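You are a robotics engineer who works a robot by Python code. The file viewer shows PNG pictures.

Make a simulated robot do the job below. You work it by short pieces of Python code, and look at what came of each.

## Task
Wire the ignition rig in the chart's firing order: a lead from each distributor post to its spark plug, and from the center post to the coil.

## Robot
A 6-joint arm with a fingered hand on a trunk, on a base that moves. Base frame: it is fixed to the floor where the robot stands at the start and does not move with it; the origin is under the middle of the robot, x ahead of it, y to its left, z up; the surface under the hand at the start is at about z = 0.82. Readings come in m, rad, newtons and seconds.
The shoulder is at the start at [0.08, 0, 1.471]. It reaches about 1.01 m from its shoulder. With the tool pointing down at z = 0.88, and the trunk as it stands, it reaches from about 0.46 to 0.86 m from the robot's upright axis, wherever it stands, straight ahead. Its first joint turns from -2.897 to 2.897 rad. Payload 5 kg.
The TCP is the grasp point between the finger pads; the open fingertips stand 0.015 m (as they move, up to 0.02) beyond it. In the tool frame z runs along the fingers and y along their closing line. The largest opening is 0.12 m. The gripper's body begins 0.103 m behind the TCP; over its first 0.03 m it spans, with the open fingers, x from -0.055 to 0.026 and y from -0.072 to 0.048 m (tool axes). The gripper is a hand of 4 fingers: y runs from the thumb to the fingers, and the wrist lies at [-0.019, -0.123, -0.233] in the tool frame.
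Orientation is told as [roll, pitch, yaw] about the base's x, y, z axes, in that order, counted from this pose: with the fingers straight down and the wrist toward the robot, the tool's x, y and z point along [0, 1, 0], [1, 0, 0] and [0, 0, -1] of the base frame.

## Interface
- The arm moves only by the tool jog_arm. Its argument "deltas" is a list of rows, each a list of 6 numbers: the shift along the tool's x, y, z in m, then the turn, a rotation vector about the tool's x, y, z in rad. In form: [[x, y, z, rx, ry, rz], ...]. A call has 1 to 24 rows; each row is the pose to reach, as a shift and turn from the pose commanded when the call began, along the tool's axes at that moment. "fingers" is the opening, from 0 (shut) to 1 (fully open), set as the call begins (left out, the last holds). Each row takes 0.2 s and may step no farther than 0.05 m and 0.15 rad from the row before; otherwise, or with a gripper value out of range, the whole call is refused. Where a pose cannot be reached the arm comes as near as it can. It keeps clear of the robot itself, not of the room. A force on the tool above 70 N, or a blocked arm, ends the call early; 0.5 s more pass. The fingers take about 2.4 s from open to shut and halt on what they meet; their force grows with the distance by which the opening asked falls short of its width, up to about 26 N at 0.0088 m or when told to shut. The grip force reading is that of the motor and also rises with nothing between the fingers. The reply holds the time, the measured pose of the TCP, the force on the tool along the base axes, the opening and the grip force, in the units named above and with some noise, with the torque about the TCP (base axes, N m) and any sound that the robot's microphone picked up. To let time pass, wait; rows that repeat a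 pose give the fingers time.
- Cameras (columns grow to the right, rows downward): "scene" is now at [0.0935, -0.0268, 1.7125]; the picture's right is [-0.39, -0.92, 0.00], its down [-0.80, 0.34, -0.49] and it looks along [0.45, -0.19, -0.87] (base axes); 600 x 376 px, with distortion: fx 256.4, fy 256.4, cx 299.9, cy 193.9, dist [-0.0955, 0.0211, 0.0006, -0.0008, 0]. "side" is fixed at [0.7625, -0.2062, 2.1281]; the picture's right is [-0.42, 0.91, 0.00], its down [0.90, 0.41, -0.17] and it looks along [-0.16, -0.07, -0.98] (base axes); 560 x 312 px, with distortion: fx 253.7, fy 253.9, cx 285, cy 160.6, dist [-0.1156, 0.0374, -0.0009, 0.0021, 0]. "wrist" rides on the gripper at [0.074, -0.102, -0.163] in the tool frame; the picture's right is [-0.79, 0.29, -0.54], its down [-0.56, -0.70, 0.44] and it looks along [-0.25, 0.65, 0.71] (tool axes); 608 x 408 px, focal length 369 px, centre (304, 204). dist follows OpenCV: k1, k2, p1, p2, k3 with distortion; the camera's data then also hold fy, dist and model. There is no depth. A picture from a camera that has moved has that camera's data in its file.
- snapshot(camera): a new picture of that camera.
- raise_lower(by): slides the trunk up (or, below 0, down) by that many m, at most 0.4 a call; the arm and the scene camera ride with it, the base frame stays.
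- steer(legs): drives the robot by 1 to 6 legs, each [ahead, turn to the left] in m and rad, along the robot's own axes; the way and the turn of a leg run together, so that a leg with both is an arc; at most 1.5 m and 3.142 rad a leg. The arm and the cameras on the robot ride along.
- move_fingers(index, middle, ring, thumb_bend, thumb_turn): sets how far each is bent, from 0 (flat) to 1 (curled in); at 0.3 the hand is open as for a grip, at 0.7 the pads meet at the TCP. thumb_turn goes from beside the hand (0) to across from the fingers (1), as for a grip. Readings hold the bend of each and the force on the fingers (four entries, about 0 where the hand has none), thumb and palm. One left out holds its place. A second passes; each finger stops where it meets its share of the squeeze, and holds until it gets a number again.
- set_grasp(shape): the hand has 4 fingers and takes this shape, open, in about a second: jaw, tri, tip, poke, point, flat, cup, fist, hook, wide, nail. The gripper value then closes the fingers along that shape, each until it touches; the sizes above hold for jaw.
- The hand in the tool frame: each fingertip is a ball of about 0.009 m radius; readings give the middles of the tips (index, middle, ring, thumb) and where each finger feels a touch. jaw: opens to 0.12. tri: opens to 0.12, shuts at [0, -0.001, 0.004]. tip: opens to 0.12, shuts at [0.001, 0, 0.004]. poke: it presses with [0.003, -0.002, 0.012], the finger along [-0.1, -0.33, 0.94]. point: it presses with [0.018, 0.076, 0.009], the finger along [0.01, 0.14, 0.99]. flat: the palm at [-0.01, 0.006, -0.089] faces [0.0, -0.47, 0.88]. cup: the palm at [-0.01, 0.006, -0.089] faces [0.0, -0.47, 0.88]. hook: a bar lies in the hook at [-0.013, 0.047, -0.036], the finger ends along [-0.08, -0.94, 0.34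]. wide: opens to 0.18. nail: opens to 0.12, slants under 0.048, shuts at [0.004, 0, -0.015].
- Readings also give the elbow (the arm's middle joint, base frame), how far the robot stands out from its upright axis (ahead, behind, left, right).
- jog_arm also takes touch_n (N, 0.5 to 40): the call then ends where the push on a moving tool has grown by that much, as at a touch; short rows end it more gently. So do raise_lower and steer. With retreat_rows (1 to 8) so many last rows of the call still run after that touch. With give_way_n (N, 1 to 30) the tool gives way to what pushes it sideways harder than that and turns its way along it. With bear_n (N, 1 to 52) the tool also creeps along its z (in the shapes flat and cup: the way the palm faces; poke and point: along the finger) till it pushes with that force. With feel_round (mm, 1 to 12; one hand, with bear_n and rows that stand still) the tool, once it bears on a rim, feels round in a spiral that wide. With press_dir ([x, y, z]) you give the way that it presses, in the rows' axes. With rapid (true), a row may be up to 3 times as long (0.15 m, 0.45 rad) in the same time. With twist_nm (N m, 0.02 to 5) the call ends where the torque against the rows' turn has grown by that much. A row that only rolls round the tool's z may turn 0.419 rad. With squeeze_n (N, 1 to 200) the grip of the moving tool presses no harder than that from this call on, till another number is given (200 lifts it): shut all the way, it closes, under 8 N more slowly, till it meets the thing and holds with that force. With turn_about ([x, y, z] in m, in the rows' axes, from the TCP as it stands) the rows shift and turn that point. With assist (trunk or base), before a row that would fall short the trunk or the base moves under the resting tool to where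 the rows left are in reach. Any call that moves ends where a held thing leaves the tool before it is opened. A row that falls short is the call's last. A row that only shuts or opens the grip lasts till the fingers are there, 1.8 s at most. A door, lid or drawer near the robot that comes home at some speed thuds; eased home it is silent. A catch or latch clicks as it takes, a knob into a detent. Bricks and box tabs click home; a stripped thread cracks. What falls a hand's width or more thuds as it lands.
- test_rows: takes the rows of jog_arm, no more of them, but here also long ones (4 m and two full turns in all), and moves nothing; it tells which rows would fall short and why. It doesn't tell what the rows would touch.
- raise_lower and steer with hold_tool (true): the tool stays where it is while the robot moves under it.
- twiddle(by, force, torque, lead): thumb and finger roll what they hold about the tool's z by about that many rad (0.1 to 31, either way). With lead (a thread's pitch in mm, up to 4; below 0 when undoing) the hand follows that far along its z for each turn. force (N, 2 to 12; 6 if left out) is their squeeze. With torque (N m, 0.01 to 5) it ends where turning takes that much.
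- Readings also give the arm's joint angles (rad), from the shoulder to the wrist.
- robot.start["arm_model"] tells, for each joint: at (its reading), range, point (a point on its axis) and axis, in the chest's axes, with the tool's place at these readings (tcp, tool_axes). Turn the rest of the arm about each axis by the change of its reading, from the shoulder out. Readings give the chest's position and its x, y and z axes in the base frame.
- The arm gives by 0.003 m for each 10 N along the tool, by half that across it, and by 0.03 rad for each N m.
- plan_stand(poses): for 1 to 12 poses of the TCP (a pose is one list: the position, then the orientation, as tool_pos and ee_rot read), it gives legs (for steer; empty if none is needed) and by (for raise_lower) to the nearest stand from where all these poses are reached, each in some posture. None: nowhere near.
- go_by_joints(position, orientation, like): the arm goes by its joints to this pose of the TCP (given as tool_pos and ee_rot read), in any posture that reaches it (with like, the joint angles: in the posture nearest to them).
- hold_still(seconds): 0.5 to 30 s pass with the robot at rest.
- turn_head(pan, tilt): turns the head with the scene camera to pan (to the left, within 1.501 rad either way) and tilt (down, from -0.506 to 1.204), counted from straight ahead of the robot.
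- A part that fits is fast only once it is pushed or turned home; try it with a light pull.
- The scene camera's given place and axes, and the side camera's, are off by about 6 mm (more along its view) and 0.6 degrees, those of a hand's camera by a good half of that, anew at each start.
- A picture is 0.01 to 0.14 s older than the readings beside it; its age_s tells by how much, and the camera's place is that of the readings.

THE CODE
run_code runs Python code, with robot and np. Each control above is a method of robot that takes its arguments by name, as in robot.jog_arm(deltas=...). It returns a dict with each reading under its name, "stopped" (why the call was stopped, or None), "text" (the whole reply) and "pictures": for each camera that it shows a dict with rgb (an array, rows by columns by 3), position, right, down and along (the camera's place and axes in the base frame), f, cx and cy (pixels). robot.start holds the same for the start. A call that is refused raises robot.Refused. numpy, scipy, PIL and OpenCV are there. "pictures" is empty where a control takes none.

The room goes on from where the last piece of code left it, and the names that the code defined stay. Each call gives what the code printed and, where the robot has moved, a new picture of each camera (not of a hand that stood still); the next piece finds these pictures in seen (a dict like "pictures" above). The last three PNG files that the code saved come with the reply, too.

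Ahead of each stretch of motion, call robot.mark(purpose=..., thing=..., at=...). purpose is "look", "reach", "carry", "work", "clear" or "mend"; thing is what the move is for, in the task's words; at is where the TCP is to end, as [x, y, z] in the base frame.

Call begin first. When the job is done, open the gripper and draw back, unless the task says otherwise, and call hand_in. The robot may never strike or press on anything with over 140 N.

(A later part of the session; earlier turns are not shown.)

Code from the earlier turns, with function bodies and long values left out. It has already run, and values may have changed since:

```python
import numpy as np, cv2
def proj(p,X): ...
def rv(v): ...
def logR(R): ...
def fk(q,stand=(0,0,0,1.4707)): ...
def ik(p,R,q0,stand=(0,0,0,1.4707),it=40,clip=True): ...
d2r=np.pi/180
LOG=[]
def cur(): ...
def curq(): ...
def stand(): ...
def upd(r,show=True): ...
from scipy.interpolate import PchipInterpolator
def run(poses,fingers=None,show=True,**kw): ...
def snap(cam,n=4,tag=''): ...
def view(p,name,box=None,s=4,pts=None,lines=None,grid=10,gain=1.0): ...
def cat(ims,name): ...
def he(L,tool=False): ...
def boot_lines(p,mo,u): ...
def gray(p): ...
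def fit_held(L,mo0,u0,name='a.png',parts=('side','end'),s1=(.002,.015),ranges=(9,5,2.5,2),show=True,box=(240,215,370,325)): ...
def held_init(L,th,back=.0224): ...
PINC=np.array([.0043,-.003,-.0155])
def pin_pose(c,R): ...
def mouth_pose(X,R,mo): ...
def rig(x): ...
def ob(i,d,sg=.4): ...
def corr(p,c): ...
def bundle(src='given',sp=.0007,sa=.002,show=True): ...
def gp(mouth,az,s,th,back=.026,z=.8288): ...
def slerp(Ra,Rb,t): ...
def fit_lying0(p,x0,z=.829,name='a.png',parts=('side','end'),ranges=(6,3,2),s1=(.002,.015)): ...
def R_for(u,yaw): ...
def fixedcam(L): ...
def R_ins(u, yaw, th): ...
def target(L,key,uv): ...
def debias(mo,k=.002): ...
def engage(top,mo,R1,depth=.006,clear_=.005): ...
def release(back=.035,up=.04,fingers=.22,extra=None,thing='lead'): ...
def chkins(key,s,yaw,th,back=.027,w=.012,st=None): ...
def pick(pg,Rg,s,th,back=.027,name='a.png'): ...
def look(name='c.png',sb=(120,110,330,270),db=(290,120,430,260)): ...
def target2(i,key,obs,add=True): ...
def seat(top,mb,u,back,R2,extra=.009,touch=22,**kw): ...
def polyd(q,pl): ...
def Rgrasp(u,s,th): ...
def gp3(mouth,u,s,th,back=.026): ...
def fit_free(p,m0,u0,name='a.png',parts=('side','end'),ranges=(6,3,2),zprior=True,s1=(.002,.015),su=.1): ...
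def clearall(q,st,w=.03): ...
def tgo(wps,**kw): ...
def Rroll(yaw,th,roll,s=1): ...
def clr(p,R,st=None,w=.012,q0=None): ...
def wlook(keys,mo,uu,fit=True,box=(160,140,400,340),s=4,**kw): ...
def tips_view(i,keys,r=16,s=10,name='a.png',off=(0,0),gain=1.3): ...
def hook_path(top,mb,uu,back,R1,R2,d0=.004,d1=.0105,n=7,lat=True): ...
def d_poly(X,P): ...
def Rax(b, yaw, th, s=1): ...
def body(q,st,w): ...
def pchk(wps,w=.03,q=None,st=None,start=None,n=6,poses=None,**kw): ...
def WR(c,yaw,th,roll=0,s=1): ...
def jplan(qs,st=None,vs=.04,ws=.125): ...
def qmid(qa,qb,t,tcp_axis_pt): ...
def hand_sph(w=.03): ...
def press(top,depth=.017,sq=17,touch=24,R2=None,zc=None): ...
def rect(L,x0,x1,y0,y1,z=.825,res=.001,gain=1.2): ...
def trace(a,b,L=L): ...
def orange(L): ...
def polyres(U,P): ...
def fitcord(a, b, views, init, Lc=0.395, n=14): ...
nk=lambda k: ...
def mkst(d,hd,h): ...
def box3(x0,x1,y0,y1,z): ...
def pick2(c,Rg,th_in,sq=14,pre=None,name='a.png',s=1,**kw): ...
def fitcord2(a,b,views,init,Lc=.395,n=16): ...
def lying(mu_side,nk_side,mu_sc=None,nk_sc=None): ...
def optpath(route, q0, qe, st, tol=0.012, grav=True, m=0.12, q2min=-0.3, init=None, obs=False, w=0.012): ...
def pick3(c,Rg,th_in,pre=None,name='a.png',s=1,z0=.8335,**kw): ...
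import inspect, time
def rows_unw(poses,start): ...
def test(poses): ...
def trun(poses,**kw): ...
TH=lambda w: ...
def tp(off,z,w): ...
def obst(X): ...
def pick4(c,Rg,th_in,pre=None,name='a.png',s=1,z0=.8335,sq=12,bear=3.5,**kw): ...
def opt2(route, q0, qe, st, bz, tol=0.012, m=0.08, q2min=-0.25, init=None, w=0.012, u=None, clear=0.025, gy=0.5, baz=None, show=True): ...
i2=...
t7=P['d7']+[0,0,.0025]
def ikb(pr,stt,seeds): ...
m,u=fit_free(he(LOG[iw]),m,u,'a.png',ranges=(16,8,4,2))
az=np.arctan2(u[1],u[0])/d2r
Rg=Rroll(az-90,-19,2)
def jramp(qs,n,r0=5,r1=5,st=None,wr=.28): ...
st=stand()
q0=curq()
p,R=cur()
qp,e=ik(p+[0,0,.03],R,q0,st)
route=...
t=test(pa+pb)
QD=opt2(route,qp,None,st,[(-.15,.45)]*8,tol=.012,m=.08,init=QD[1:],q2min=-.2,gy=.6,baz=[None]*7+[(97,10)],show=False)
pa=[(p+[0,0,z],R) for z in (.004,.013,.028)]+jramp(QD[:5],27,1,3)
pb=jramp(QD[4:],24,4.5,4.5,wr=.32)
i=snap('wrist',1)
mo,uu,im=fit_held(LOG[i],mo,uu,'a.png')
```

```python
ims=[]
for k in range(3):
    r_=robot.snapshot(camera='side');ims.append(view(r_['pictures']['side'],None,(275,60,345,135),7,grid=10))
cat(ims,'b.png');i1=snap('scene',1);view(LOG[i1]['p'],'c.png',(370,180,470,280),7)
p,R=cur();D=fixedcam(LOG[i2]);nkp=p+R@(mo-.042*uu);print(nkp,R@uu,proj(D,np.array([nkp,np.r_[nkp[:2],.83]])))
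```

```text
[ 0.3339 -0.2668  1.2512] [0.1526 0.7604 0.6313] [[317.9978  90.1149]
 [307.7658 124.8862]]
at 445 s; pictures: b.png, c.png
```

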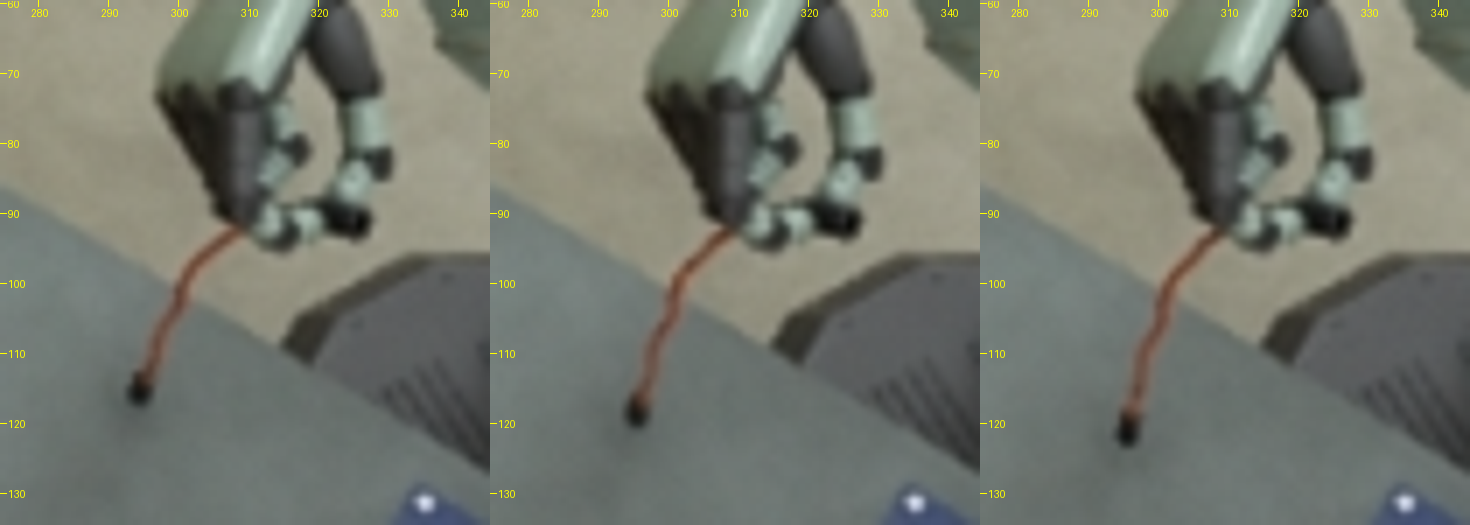

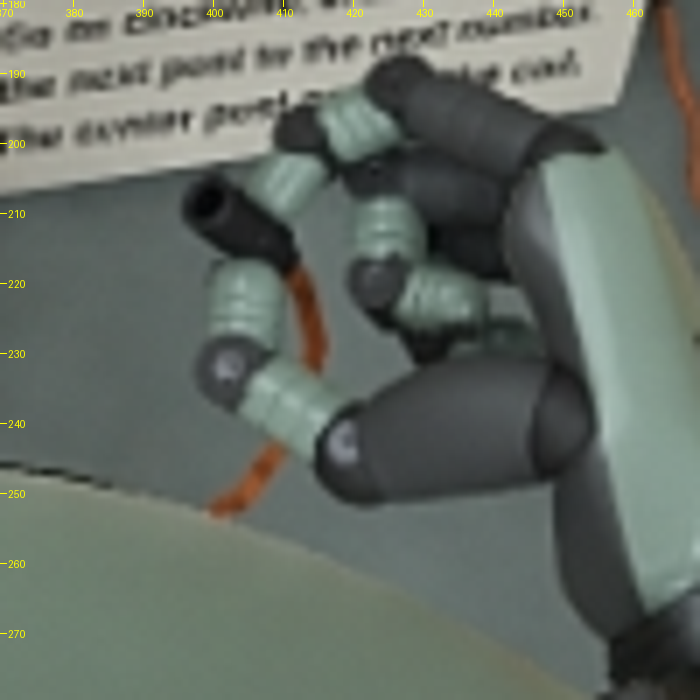

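```python
q0=curq();st=stand()
qe,e=ik(*WR([.275,-.625,.848],162,-12),[.45,.56,.7,-.7,-1.5,2.4],st);print(qe.round(2),e)
route=[[.40,-.245,1.275],[.43,-.27,1.255],[.395,-.38,1.20],[.345,-.50,1.10],[.30,-.59,.96]]
init=[[.7,.1,2.4,1.1,-1.9,.5],[.5,.15,2.2,.7,-1.9,.8],[.5,.2,2.1,.3,-1.9,1.2],[.5,.25,1.8,-.1,-1.85,1.6],[.5,.35,1.4,-.5,-1.7,2.1]]
QL=opt2(route,q0,qe,st,[(.3,.75),(.3,.75),(.25,.7),(.1,.6),(-.05,.35)],tol=.012,m=.07,init=init,q2min=-.2,gy=.6,baz=[(-60,20),(-100,25),(-140,25),(-175,20),(165,10)])
pl=jramp(QL,30,3,3);pchk(None,poses=pl,w=.012);print(test(pl))
```

```text
[ 0.43  0.86  0.2  -0.54 -1.49  2.65] 0.13548779319011278
[ 0.62  0.12  2.5   1.23 -1.94  0.79] [ 0.401 -0.247  1.274] boot [0.44 0.43 0.79] g [-0.86  0.13  0.48] yaw -38
[ 0.52  0.09  2.5   0.95 -1.94  1.46] [ 0.435 -0.279  1.249] boot [ 0.67 -0.26  0.7 ] g [-0.73  0.64  0.26] yaw -63
[ 0.47  0.07  2.5   0.35 -1.94  1.66] [ 0.4   -0.388  1.193] boot [ 0.56 -0.64  0.53] g [-0.58  0.66  0.48] yaw -109
[ 0.44  0.16  2.18 -0.11 -1.94  1.92] [ 0.345 -0.5    1.1  ] boot [ 0.21 -0.93  0.31] g [-0.4   0.6   0.69] yaw -155
[ 0.44  0.44  1.38 -0.4  -1.93  2.27] [ 0.3  -0.59  0.96] boot [-0.19 -0.98  0.05] g [-0.18  0.28  0.94] yaw 168
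max step 0.037 0.135
rows 30 bad [] marg 0.07 jump 0.35 q2min 0.06 [('table', (26, 24, 29)), ('chartback', (209, 15, 29)), ('chart', (215, 15, 29)), ('p2', (243, 34, 18)), ('railR', (251, 34, 17)), ('board', (254, 34, 19))] qend [ 0.43  0.85  0.22 -0.54 -1.5   2.65]
every row is in reach
at 447 s; pictures: scene, wrist, side
```

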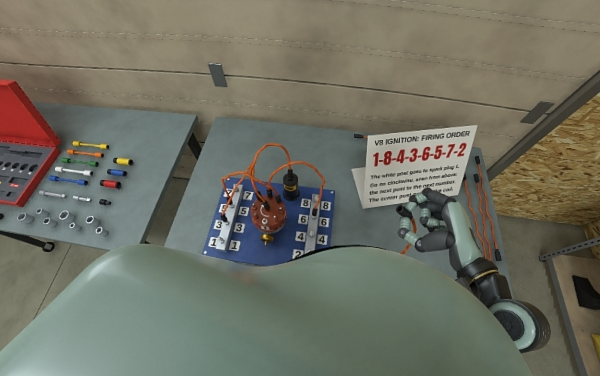

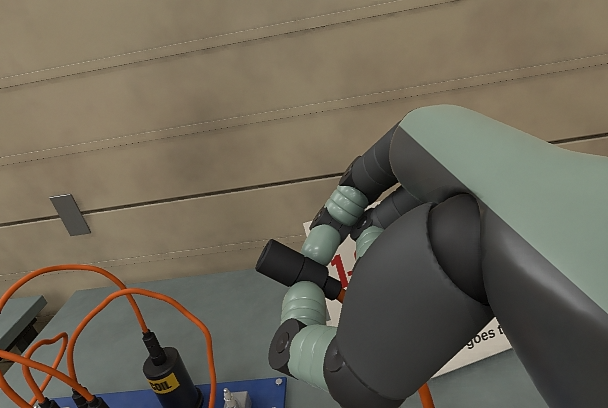

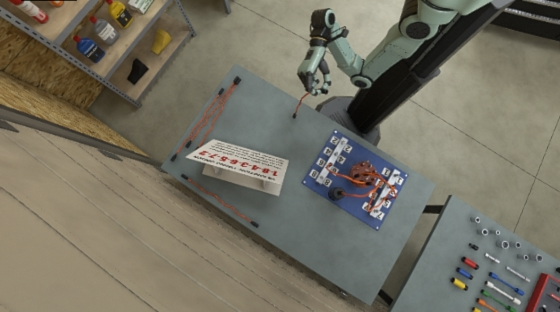

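```python
qe,e=ik(*WR([.248,-.607,.846],165,-14),[.45,.56,.7,-.7,-1.5,2.4],st);print(qe.round(2),e)
route=[[.40,-.245,1.272],[.425,-.27,1.25],[.385,-.375,1.195],[.325,-.49,1.095],[.275,-.575,.96]]
QL=opt2(route,q0,qe,st,[(.3,.75),(.3,.75),(.25,.7),(.1,.6),(-.05,.35)],tol=.012,m=.07,init=QL[1:-1],q2min=-.2,gy=.6,baz=[(-55,25),(-95,30),(-135,30),(-170,25),(168,12)])
pl=jramp(QL,32,3,3);pchk(None,poses=pl,w=.012);t=test(pl);print(t)
if 'every row' in t and e<1e-3:
    robot.mark(purpose='mend',thing='lead 7: lay it back to take its limp end',at=pl[-1][0].round(3).tolist())
    r=run(pl)
    i1,i2=look('c.png',sb=(310,170,520,300),db=(225,60,345,160))
```

```text
[ 0.44  0.6   0.67 -0.6  -1.62  2.52] 1.951298931499786e-08
[ 0.62  0.12  2.5   1.23 -1.94  0.71] [ 0.4   -0.245  1.272] boot [0.4  0.51 0.76] g [-0.84  0.07  0.53] yaw -36
[ 0.54  0.07  2.5   0.99 -1.94  1.39] [ 0.427 -0.273  1.247] boot [ 0.67 -0.21  0.72] g [-0.75  0.61  0.27] yaw -60
[ 0.55  0.05  2.5   0.48 -1.94  1.52] [ 0.387 -0.379  1.191] boot [ 0.62 -0.55  0.55] g [-0.61  0.64  0.47] yaw -101
[ 0.53  0.12  2.22 -0.   -1.94  1.73] [ 0.325 -0.49   1.095] boot [ 0.36 -0.89  0.3 ] g [-0.39  0.6   0.7 ] yaw -146
[ 0.5   0.32  1.58 -0.35 -1.89  2.09] [ 0.275 -0.575  0.96 ] boot [-0.06 -1.    0.06] g [-0.19  0.36  0.92] yaw 176
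max step 0.033 0.121
rows 32 bad [] marg 0.07 jump 0.24 q2min 0.05 [('table', (16, 24, 31)), ('chartback', (218, 15, 31)), ('chart', (225, 15, 31)), ('p2', (249, 34, 18)), ('railR', (256, 34, 19)), ('board', (257, 34, 19))] qend [ 0.44  0.6   0.67 -0.6  -1.62  2.52]
every row is in reach
t 451.7 stop None p [0.4, -0.3693, 1.1787] e [0.931, 0.693, -1.726] F [-0.5, 0.3, 0.5] w 0.0101 g 12.0 q [0.56, 0.047, 0.0, 2.494, 0.51, -1.929, 1.501] h 1.5001
   | touch: [[0.0051, 0.0062, -0.0158], -, -, [0.0043, -0.0101, -0.0169]]
   | joints allow a turn about the tool's z of: [0.0, -2.967]
t 455.4 stop None p [0.2434, -0.6058, 0.8272] e [0.245, 0.0, 2.877] F [-0.2, -0.8, 0.2] w 0.01 g 11.7 q [0.449, 0.606, 0.0, 0.663, -0.599, -1.616, 2.519] h 1.5001
   | touch: [[0.0056, 0.006, -0.0155], -, -, [0.0049, -0.0112, -0.0158]]
   | joints allow a turn about the tool's z of: [0.349, -4.712]
at 455 s; pictures: scene, wrist, side, c.png
```

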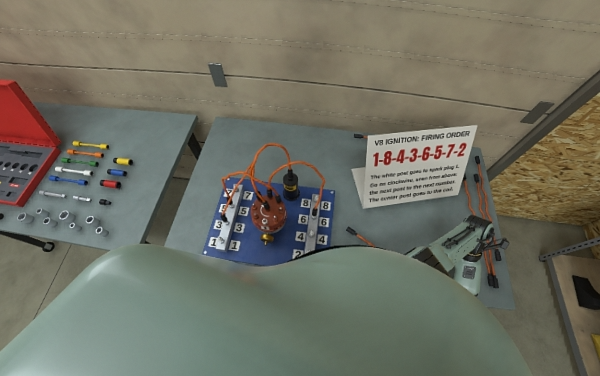

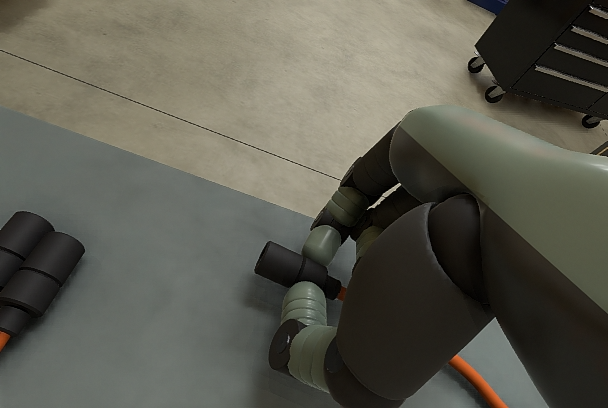

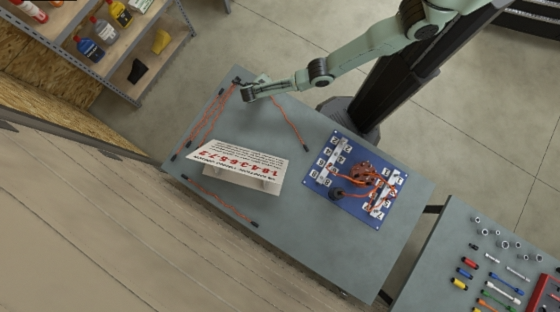

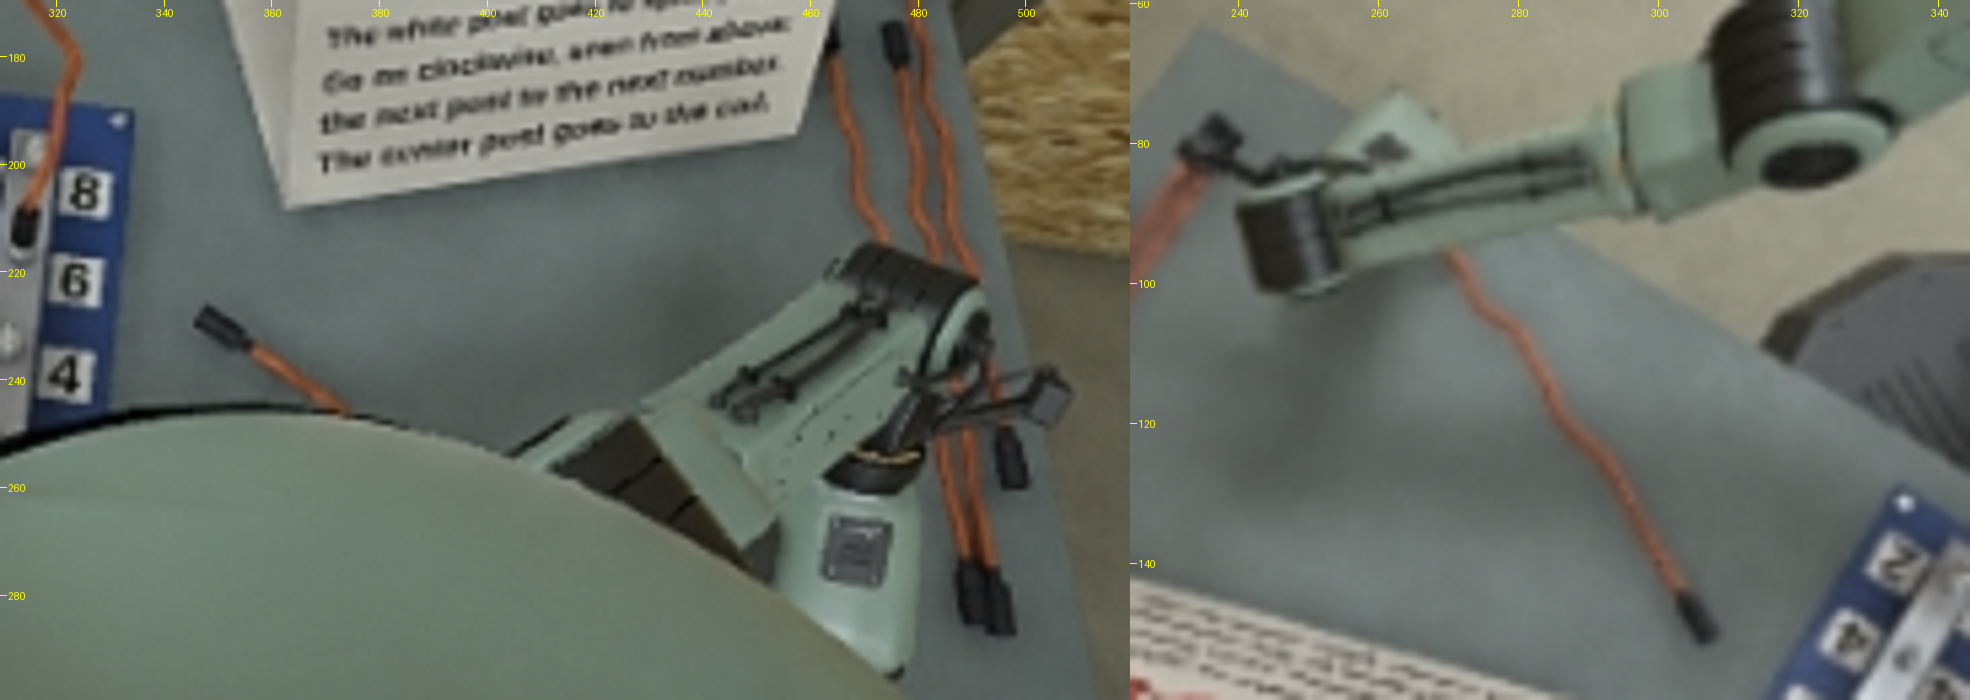

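```python
S=fixedcam(LOG[i1]);D=fixedcam(LOG[i2])
m,u=lying((307.2,150.8),(303.3,144.2),(346.8,227.8),(356,234));az=np.arctan2(u[1],u[0])/d2r;c=m-.0275*u
q0=curq();p,R=cur();qa,e=ik(p+[0,0,.05],R,q0,st)
qe,e=ik(*WR(np.r_[c[:2],.868],az-90,-19),[0,0,1.5,0,-.9,0],st);print(qe.round(2),e,ik(*WR(np.r_[c[:2],.826],az-90,-19,2),qe,st))
Q=[q0]+opt2([[.30,-.52,.94],[.385,-.37,.95]],qa,qe,st,None,tol=.03,m=.07,w=.034,clear=.05,q2min=-.24)
poses=jplan(Q,vs=.045,ws=.135);pchk(None,poses=poses,w=.034);t=test(poses);print(t)
```

```text
[ 0.4653 -0.2117  0.829 ] az 54 len 0.041
[ 0.1  -0.28  1.87  0.37 -0.97 -0.07] 2.8946966966070557e-06 (array([ 0.1018, -0.2749,  1.7291,  0.4315, -0.8103, -0.1585]), np.float64(4.4679855739471925e-09))
[ 0.44  0.18  1.71 -0.36 -1.77  1.54] [ 0.301 -0.521  0.939] boot [ 0.53 -0.85 -0.01] g [-0.12  0.29  0.95] yaw -150
[ 0.3  -0.11  2.05  0.   -1.48  0.71] [ 0.386 -0.371  0.949] boot [0.99 0.07 0.15] g [-0.28  0.28  0.92] yaw -85
rows 24 bad [] marg 0.22 jump 0.24 q2min -0.28 [('table', (38, 24, 23)), ('chart', (65, 20, 23)), ('board', (66, 3, 23)), ('chartback', (87, 20, 23)), ('railR', (106, 3, 23)), ('p4', (113, 3, 23))] qend [ 0.1  -0.28  1.87  0.37 -0.97 -0.07]
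every row is in reach
at 455 s; pictures: scene, wrist, side
```

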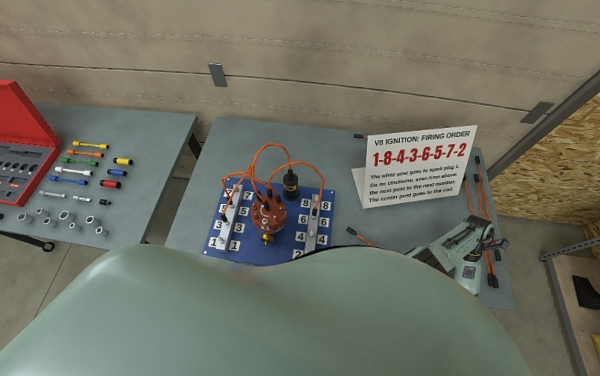

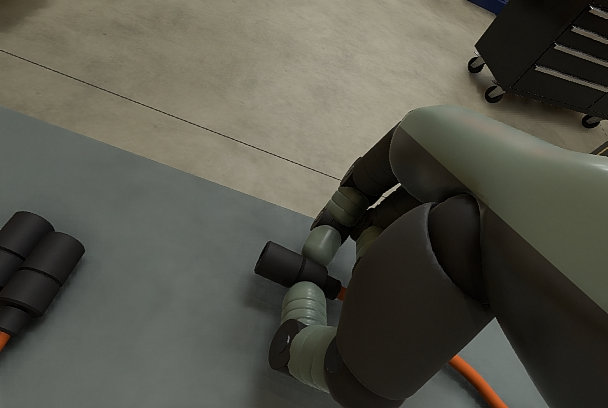

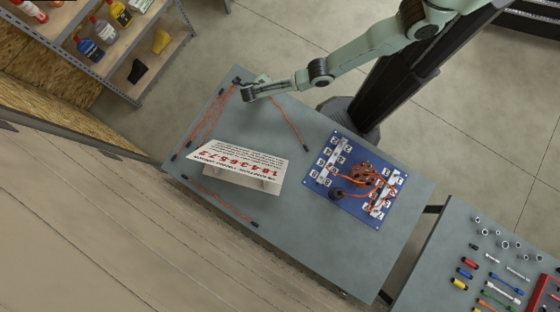

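```python
robot.mark(purpose='clear',thing='stiff end of lead 7',at=poses[1][0].round(3).tolist())
r=upd(robot.jog_arm(deltas=[[0]*6],fingers=.28))
robot.mark(purpose='reach',thing='limp end of lead 7',at=[round(c[0],3),round(c[1],3),.815])
r=run(poses)
iw=snap('wrist',2);view(LOG[iw]['p'],'b.png',None,1.6,grid=40)
m,u=fit_free(he(LOG[iw]),m,u,'a.png',ranges=(16,8,4,2))
```

```text
t 457.1 stop None p [0.2435, -0.6058, 0.8272] e [0.243, 0.002, 2.878] F [1.1, -0.1, 0.0] w 0.0339 g 0.0 q [0.449, 0.604, 0.0, 0.667, -0.597, -1.618, 2.515] h 1.5001
   | mean force: [-0.19, -0.1, -0.18]
   | joints allow a turn about the tool's z of: [0.349, -4.712]
t 462.4 stop None p [0.4536, -0.2343, 0.8527] e [0.331, 0.003, -0.632] F [0.6, -0.5, 0.3] w 0.0339 g 0.0 q [0.099, -0.274, 0.0, 1.871, 0.37, -0.976, -0.066] h 1.5001
   | joints allow a turn about the tool's z of: [1.92, -2.269]
mouth [ 0.4646 -0.2122  0.8287] az 53.7 pitch 1.3 (25, 25, 0.2)
at 462 s; pictures: scene, wrist, side, b.png, a.png
```

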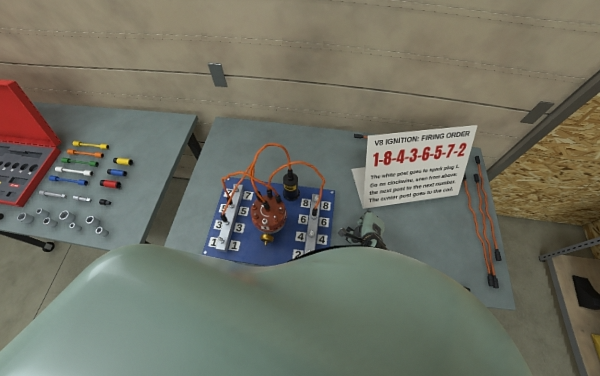

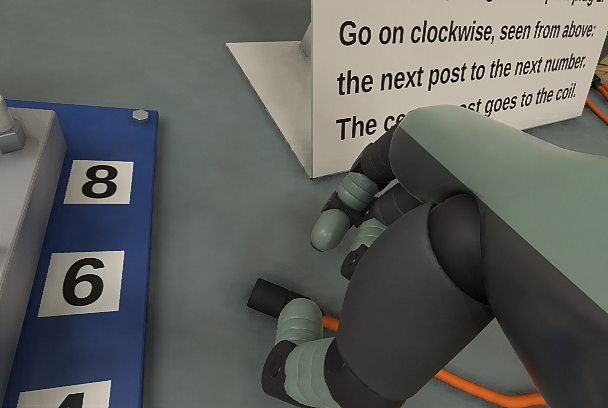

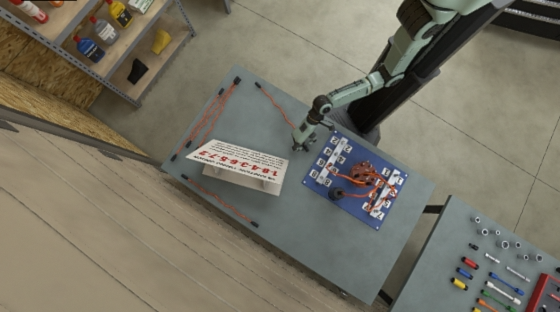

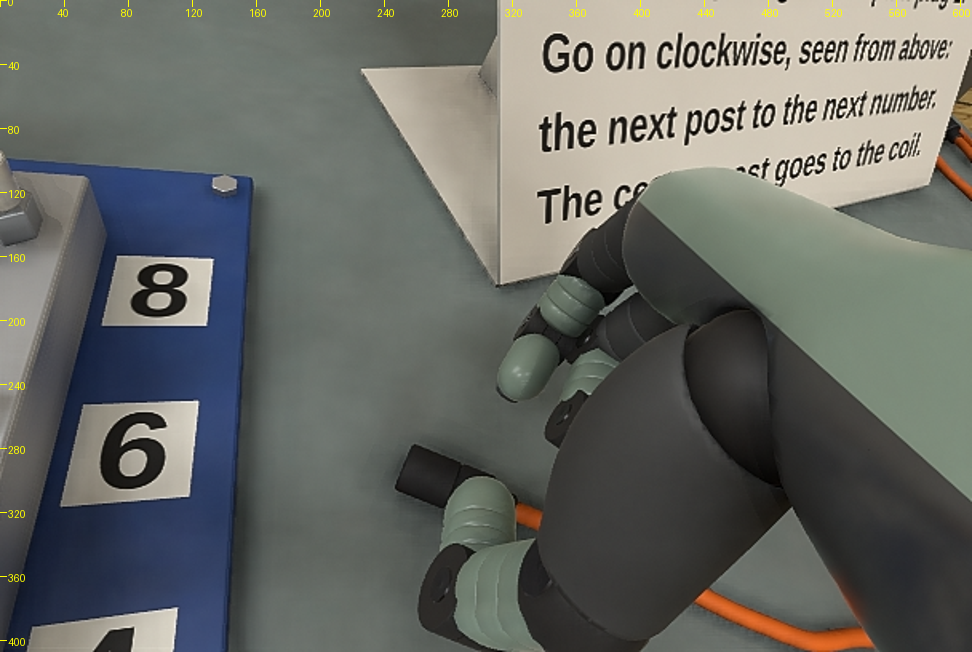

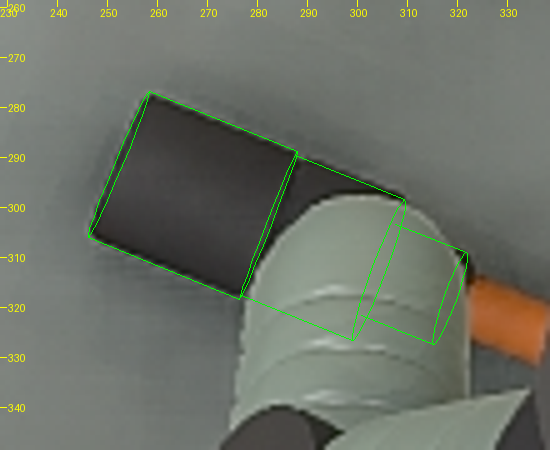

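```python
az=np.arctan2(u[1],u[0])/d2r
Rg=Rroll(az-90+2,-18,2)
print(test([pin_pose(np.r_[(m-.0275*u)[:2],.826],Rg)]))
mo,uu=pick4(m-.0275*u,Rg,72,sq=12)
```

```text
every row is in reach
touch True [[0.4702, -0.2527, 0.8311], [0.4258, -0.2228, 0.8306]] F [-0.3, 0.1, 0.5] [None, None, None, [-0.0023, -0.0293, -0.0071]]
t 467.5 stop None p [0.4507, -0.2366, 0.8145] e [0.31, -0.034, -0.601] F [-0.4, 0.6, 5.0] w 0.0105 g 11.9 q [0.112, -0.271, 0.0, 1.745, 0.431, -0.843, -0.197] h 1.4994
   | mean force: [-0.3, 1.1, 3.79]
   | touch: [[0.0055, 0.006, -0.0151], -, -, [0.0011, -0.0129, -0.0154]]
   | joints allow a turn about the tool's z of: [2.443, -2.793]
held mouth [ 0.0302 -0.0032 -0.0041] u [ 0.9503 -0.0245  0.3102] th 71.9 uy -1.4 back 0.0285 off [-0.001   0.0002  0.0032] (25, 25, 0.09)
at 468 s; pictures: scene, wrist, side, a.png
```

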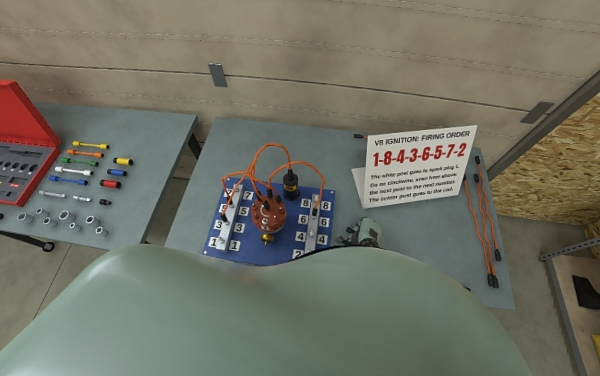

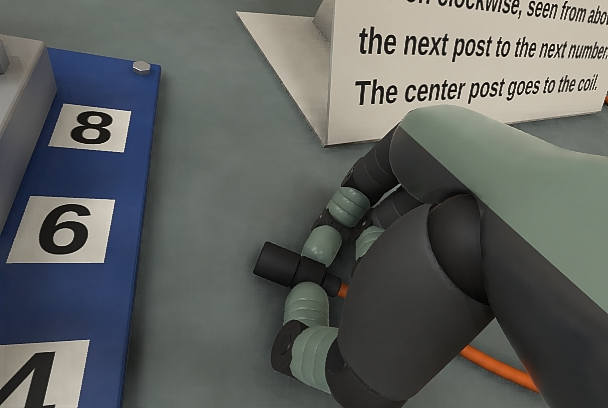

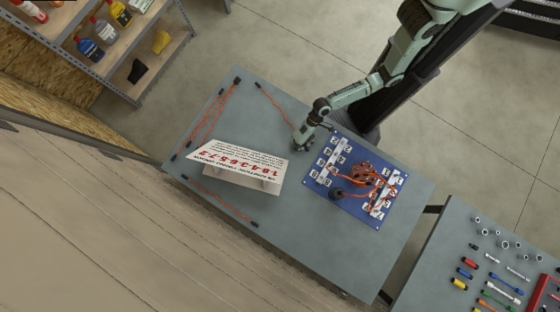

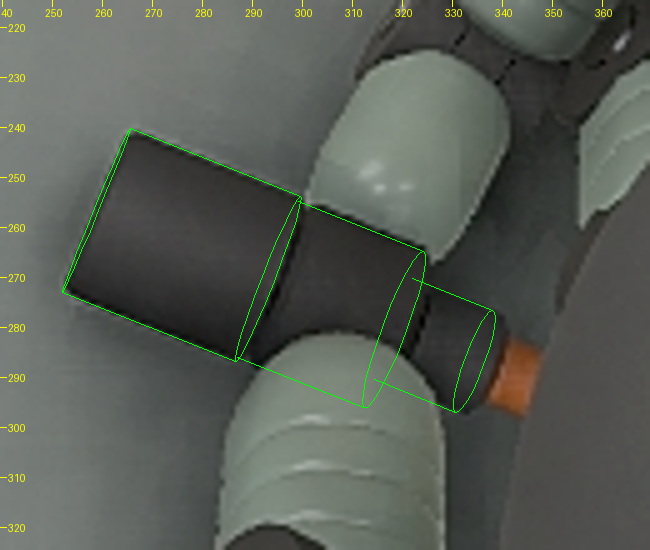

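```python
st=stand();q0=curq();p,R=cur();qp,e=ik(p+[0,0,.03],R,q0,st)
route=[[.445,-.255,.94],[.425,-.275,1.07],[.39,-.28,1.18],[.355,-.265,1.268],[.335,-.12,1.345],[.33,.09,1.355],[.365,.27,1.34],[.425,.40,1.30]]
init=[[.2,-.2,2.0,.5,-1.2,0],[.4,-.1,2.3,.8,-1.6,.1],[.6,0,2.4,1.2,-1.85,.2]]+QD[4:]
QD=opt2(route,qp,None,st,[(-.1,.45)]*8,tol=.012,m=.08,init=init,q2min=-.22,gy=.6,baz=[None]*7+[(97,10)])
pa=[(p+[0,0,z],R) for z in (.004,.013,.028)]+jramp(QD[:5],21,1,7);pb=jramp(QD[4:],24,4.5,4.5,wr=.32)
pchk(None,poses=pa+pb,w=.012);t=test(pa+pb);print(t)
if 'every row' in t:
    robot.mark(purpose='carry',thing='lead 7 to its distributor post',at=pin_pose(t7+[0,0,.01],Rroll(125,66,0))[0].round(3).tolist())
    r=run(pa)
    i=snap('wrist',1);mo,uu,im=fit_held(LOG[i],mo,uu,'a.png')
    i1=snap('scene',1);i2=snap('side',1);cat([view(LOG[i1]['p'],None,(370,180,470,280),6),view(LOG[i2]['p'],None,(275,55,355,140),7)],'b.png')
```

```text
[ 0.35 -0.22  1.94  0.72 -1.24 -0.2 ] [ 0.445 -0.255  0.94 ] boot [0.53 0.8  0.28] g [-0.56 -0.01  0.83] yaw -35
[ 0.57 -0.14  2.1   1.05 -1.54 -0.22] [ 0.425 -0.275  1.07 ] boot [0.36 0.82 0.45] g [-0.7  -0.17  0.69] yaw -30
[ 0.72 -0.01  2.19  1.37 -1.77 -0.19] [ 0.39 -0.28  1.18] boot [0.11 0.89 0.45] g [-0.69 -0.37  0.62] yaw -21
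[ 0.78  0.13  2.23  1.69 -1.89 -0.05] [ 0.355 -0.265  1.268] boot [-0.14  0.88  0.45] g [-0.67 -0.5   0.55] yaw -10
[ 0.45  0.2   2.37  2.05 -1.93  0.14] [ 0.335 -0.12   1.345] boot [-0.67  0.63  0.39] g [-0.59 -0.6   0.53] yaw 26
[-0.37  0.23  2.39  1.92 -1.85  0.14] [0.33  0.09  1.355] boot [-0.92  0.07  0.38] g [-0.59 -0.6   0.54] yaw 66
[-0.9   0.37  2.12  1.59 -1.71 -0.06] [0.365 0.27  1.34 ] boot [-0.94 -0.1   0.34] g [-0.56 -0.6   0.57] yaw 79
[-1.13  0.52  1.83  1.27 -1.59 -0.39] [0.425 0.4   1.3  ] boot [-0.99 -0.05  0.1 ] g [-0.36 -0.59  0.72] yaw 87
max step 0.026 0.092
max step 0.039 0.122
rows 48 bad [] marg 0.08 jump 0.15 q2min -0.28 [('table', (5, 24, 0)), ('board', (57, 3, 0)), ('chart', (57, 1, 0)), ('chartback', (89, 1, 2)), ('cH', (100, 33, 47)), ('p2', (103, 16, 0))] qend [-1.13  0.52  1.83  1.27 -1.59 -0.39]
every row is in reach
t 472.6 stop None p [0.3631, -0.2594, 1.2554] e [0.878, -0.521, -0.166] F [0.3, 0.2, 0.2] w 0.0096 g 12.3 q [0.782, 0.127, 0.0, 2.218, 1.691, -1.897, -0.058] h 1.4988
   | touch: [[0.005, 0.0058, -0.0147], -, -, [0.0029, -0.0098, -0.0165]]
   | joints allow a turn about the tool's z of: [0.524, -0.698]
held mouth [ 0.0301 -0.0021 -0.0039] u [0.9461 0.0151 0.3237] th 71.1 uy 0.9 back 0.0284 off [-0.001   0.0001  0.003 ] (23, 25, 0.14)
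at 474 s; pictures: scene, wrist, side, a.png, b.png
```

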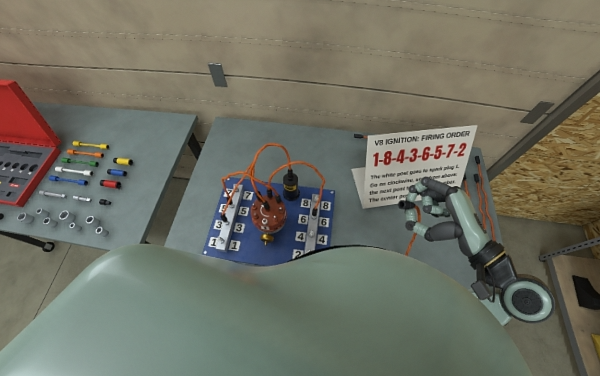

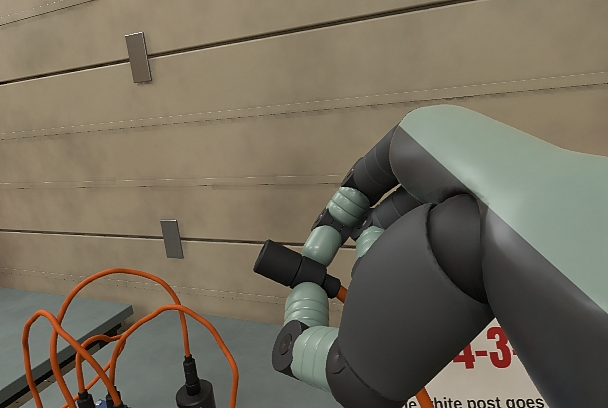

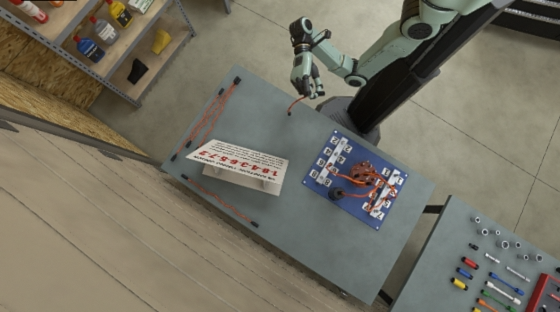

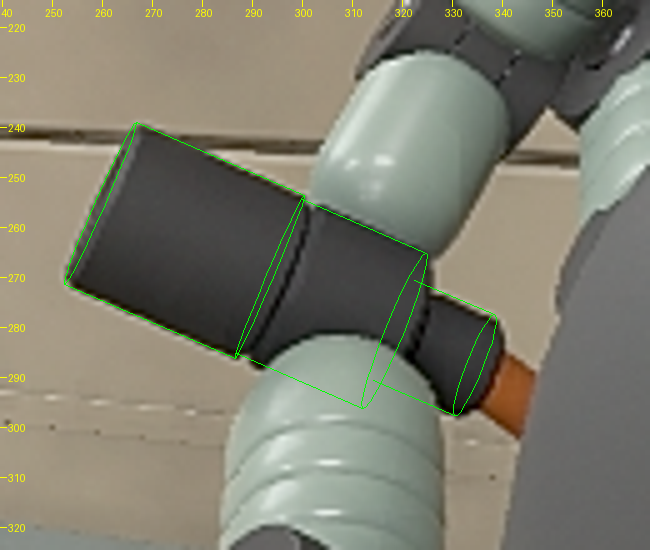

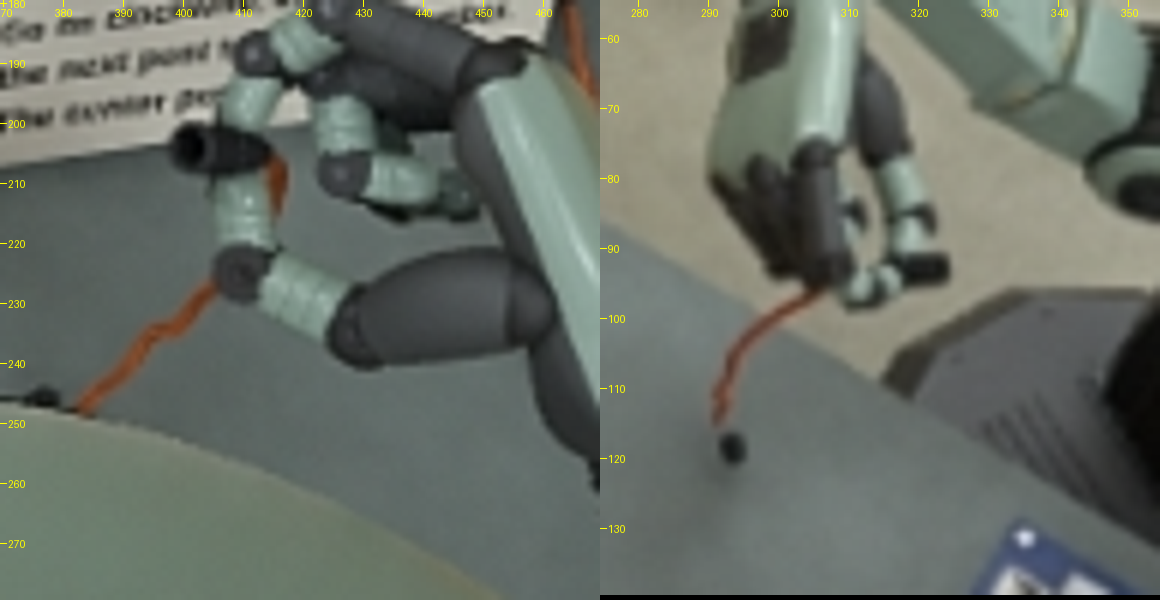

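```python
q0=curq()
route=[[.33,-.13,1.36],[.315,.08,1.385],[.335,.26,1.36],[.365,.385,1.285]]
QB=opt2(route,q0,None,st,[(.2,.55)]*4,tol=.012,m=.07,init=QD[5:],q2min=-.22,gy=.62,baz=[None]*3+[(92,8)])
pb=jramp(QB,24,4.5,4.5,wr=.32);pchk(None,poses=pb,w=.012);t=test(pb);print(t)
if 'every row' in t:
    r=run(pb)
    i=snap('wrist',1);mo,uu,im=fit_held(LOG[i],mo,uu,'a.png')
    ims=[view(robot.snapshot(camera='scene')['pictures']['scene'],None,(60,130,250,270),3,grid=20) for k in range(3)];cat(ims,'b.png')
```

```text
[ 0.45  0.27  2.34  2.11 -1.94  0.15] [ 0.33 -0.13  1.36] boot [-0.7   0.63  0.35] g [-0.55 -0.62  0.56] yaw 32
[-0.36  0.31  2.41  2.03 -1.84  0.21] [0.315 0.08  1.385] boot [-0.94  0.03  0.35] g [-0.55 -0.62  0.56] yaw 72
[-0.92  0.36  2.15  1.69 -1.72  0.04] [0.335 0.26  1.36 ] boot [-0.89 -0.15  0.42] g [-0.61 -0.6   0.51] yaw 81
[-1.15  0.44  1.86  1.38 -1.64 -0.21] [0.365 0.385 1.285] boot [-0.93 -0.1   0.35] g [-0.58 -0.52  0.63] yaw 84
max step 0.04 0.125
rows 24 bad [] marg 0.07 jump 0.15 q2min 0.13 [('cH', (104, 31, 23)), ('cB', (121, 31, 23)), ('dc', (138, 33, 23)), ('d5', (165, 33, 19)), ('d3', (166, 33, 23)), ('d1', (173, 33, 23))] qend [-1.15  0.44  1.86  1.38 -1.64 -0.21]
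every row is in reach
t 481.1 stop None p [0.3612, 0.3955, 1.2741] e [0.742, -0.55, 1.465] F [-0.3, 0.7, -0.5] w 0.0101 g 11.8 q [-1.15, 0.442, 0.0, 1.855, 1.382, -1.641, -0.218] h 1.4988
   | touch: [[0.0045, 0.0062, -0.0153], -, -, [0.0037, -0.0115, -0.0169]]
   | joints allow a turn about the tool's z of: [1.047, -1.047]
held mouth [ 0.0322 -0.0019 -0.0118] u [0.9978 0.0344 0.0561] th 86.8 uy 2.0 back 0.0277 off [-0.0001  0.0001  0.0025] (24, 25, 0.07)
at 482 s; pictures: scene, wrist, side, a.png, b.png
```

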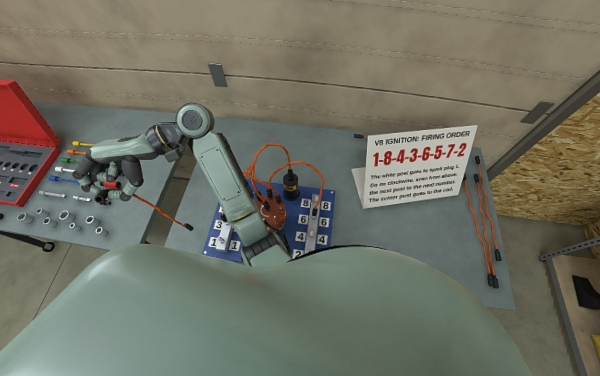

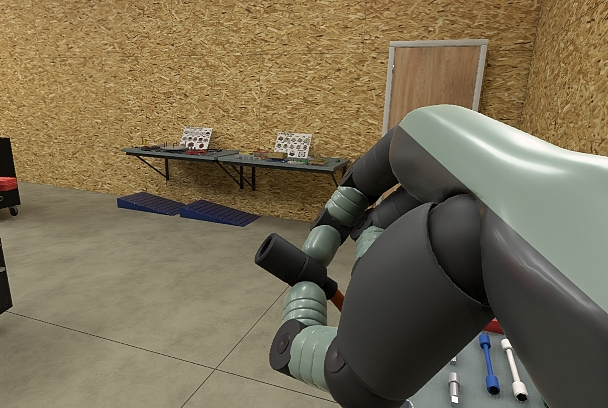

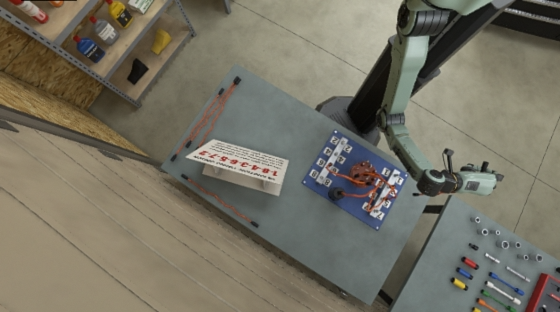

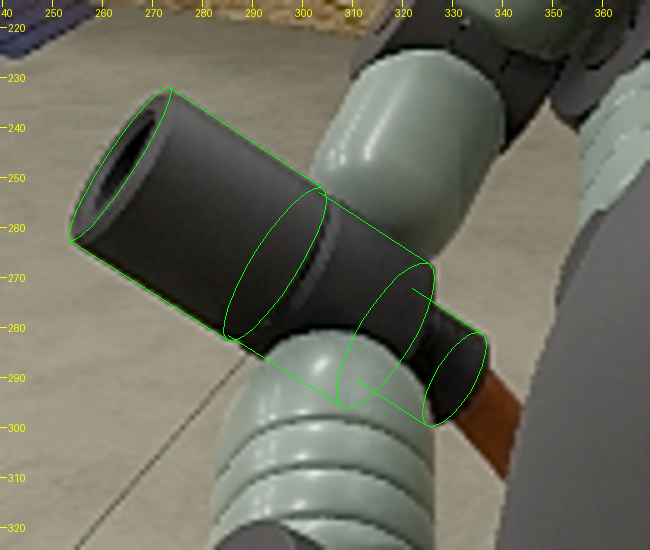

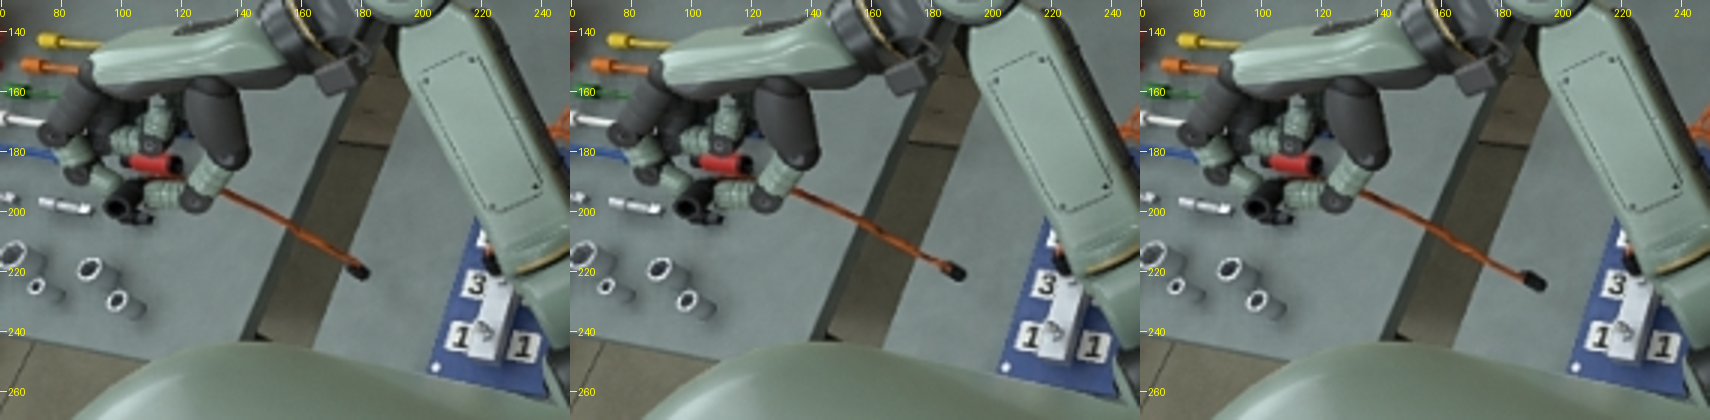

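```python
from scipy.optimize import minimize
NS=16;LS=.395/NS;LB=.042
class Rod:
    # forces in units of the lead's weight; node 0 = held neck, last node = mouth of the tail boot
    def __init__(s,X,ei=.0058,mu=.7,limp=False,anchor=None):
        s.X=np.array(X);s.l=np.r_[[LS]*NS,LB];s.ei=ei;s.mu=mu;s.A=s.X[:,:2].copy();s.limp=limp;s.anchor=anchor
        s.w=np.r_[0,[.78/NS]*NS,0.];s.w[-1]+=.11;s.w[-2]+=.11;s.N=np.zeros(NS+2)
    def floor(s,X):
        Rr=rv([0,0,-7.8*d2r]);Y=(X-[.488,.072,0])@Rr;z=np.full(len(X),.824);z[-2:]=.829
        z=z+.008*((abs(Y[:,0])<.17)&(abs(Y[:,1])<.23));return z
    def E(s,x,p0,t0,zf,extra):
        X=np.vstack([p0,x.reshape(-1,3)]);d=np.diff(X,axis=0);n=np.linalg.norm(d,axis=1);t=d/n[:,None];G=np.zeros_like(X)
        ks=4000.;e=.5*ks*((n-s.l)**2).sum();gd=ks*(n-s.l)[:,None]*t
        T=np.vstack([t0,t]);kb=np.full(NS+1,s.ei/LS);kb[0]*=1.5;kb[-1]*=(0 if s.limp else 1.5)
        dt=T[1:]-T[:-1];e+=.5*(kb*(dt**2).sum(1)).sum();gt=np.zeros_like(T);gt[1:]+=kb[:,None]*dt;gt[:-1]-=kb[:,None]*dt;gt=gt[1:]
        if s.anchor is not None:
            e+=.5*3000*((X[-1]-s.anchor)**2).sum()+.5*3000*((X[-2]-s.anchor-[0,0,LB])**2).sum();G[-1]+=3000*(X[-1]-s.anchor);G[-2]+=3000*(X[-2]-s.anchor-[0,0,LB])
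        gd+=(gt-t*(gt*t).sum(1)[:,None])/n[:,None];G[1:]+=gd;G[:-1]-=gd
        e+=(s.w*X[:,2]).sum();G[:,2]+=s.w
        pen=np.maximum(0,zf-X[:,2]);e+=.5*400*(pen**2).sum();G[:,2]-=400*pen
        v=X[:,:2]-s.A;r=np.sqrt((v**2).sum(1)+1e-6);e+=(s.mu*s.N*r).sum();G[:,:2]+=(s.mu*s.N/r)[:,None]*v
        for C,rad in extra:
            v=X[:,None]-C[None];r=np.linalg.norm(v,axis=2);pe=np.maximum(0,rad-r);e+=.5*60*(pe**2).sum();G-=60*((pe/r)[...,None]*v).sum(1)
        return e,G[1:].ravel()
    def step(s,p0,t0,extra=()):
        s.A=s.X[:,:2].copy();s.X[0]=p0
        for it in range(3):
            zf=s.floor(s.X);r=minimize(s.E,s.X[1:].ravel(),args=(p0,t0,zf,extra),jac=True,method='L-BFGS-B',options=dict(maxiter=1500,ftol=1e-13,gtol=1e-5,maxcor=30))
            s.X[1:]=r.x.reshape(-1,3);s.N=.5*s.N+.5*400*np.maximum(0,zf-s.X[:,2]) if it else 400*np.maximum(0,zf-s.X[:,2])
        t1=(s.X[1]-s.X[0]);t1/=np.linalg.norm(t1);return 1.5*s.ei/LS*np.cross(t0,t1)
def dens(P,d=.008):
    s=np.r_[0,np.cumsum(np.linalg.norm(np.diff(P,axis=0),axis=1))];u=np.arange(0,s[-1],d);return np.c_[[np.interp(u,s,P[:,k]) for k in range(3)]].T
def rodrun(rod,poses,mo,uu,extra=(),every=1):
    out=[]
    for k,(p,R) in enumerate(poses):
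        M=rod.step(p+R@(mo-LB*uu),-R@uu,extra);Mt=R.T@M;out.append(rod.X.copy())
        if k%every==0 or k==len(poses)-1:
            b=rod.X[-1]-rod.X[-2];print(k,'pinch',(p+R@PINC).round(3),'Mpivot %.3f Mside %.3f'%(Mt[1],np.hypot(Mt[0],Mt[2])),'tail',rod.X[-1].round(3),'pitch %d az %d'%(np.arcsin(-b[2]/np.linalg.norm(b))/d2r,np.arctan2(b[1],b[0])/d2r),'apex',rod.X[rod.X[:,2].argmax()].round(2))
    return out
p,R=cur();n0=p+R@(mo-LB*uu)
rod0=Rod(n0+np.outer(np.r_[0,np.cumsum(np.r_[[LS]*NS,LB])],[.1,0,-.995]))
t=time.time();rodrun(rod0,[(p,R)],mo,uu);print(time.time()-t)
S=fixedcam(LOG[snap('scene',1)]);print(proj(S,rod0.X[[4,8,12,-1]]).round(1))
```

```text
0 pinch [0.367 0.385 1.285] Mpivot 0.052 Mside 0.040 tail [0.455 0.41  0.854] pitch 87 az 15 apex [0.38 0.39 1.28]
0.2221839427947998
[[129.1 189.7]
 [148.6 201. ]
 [164.1 212.7]
 [181.4 226.7]]
at 485 s; pictures: none, as the robot has not moved
```

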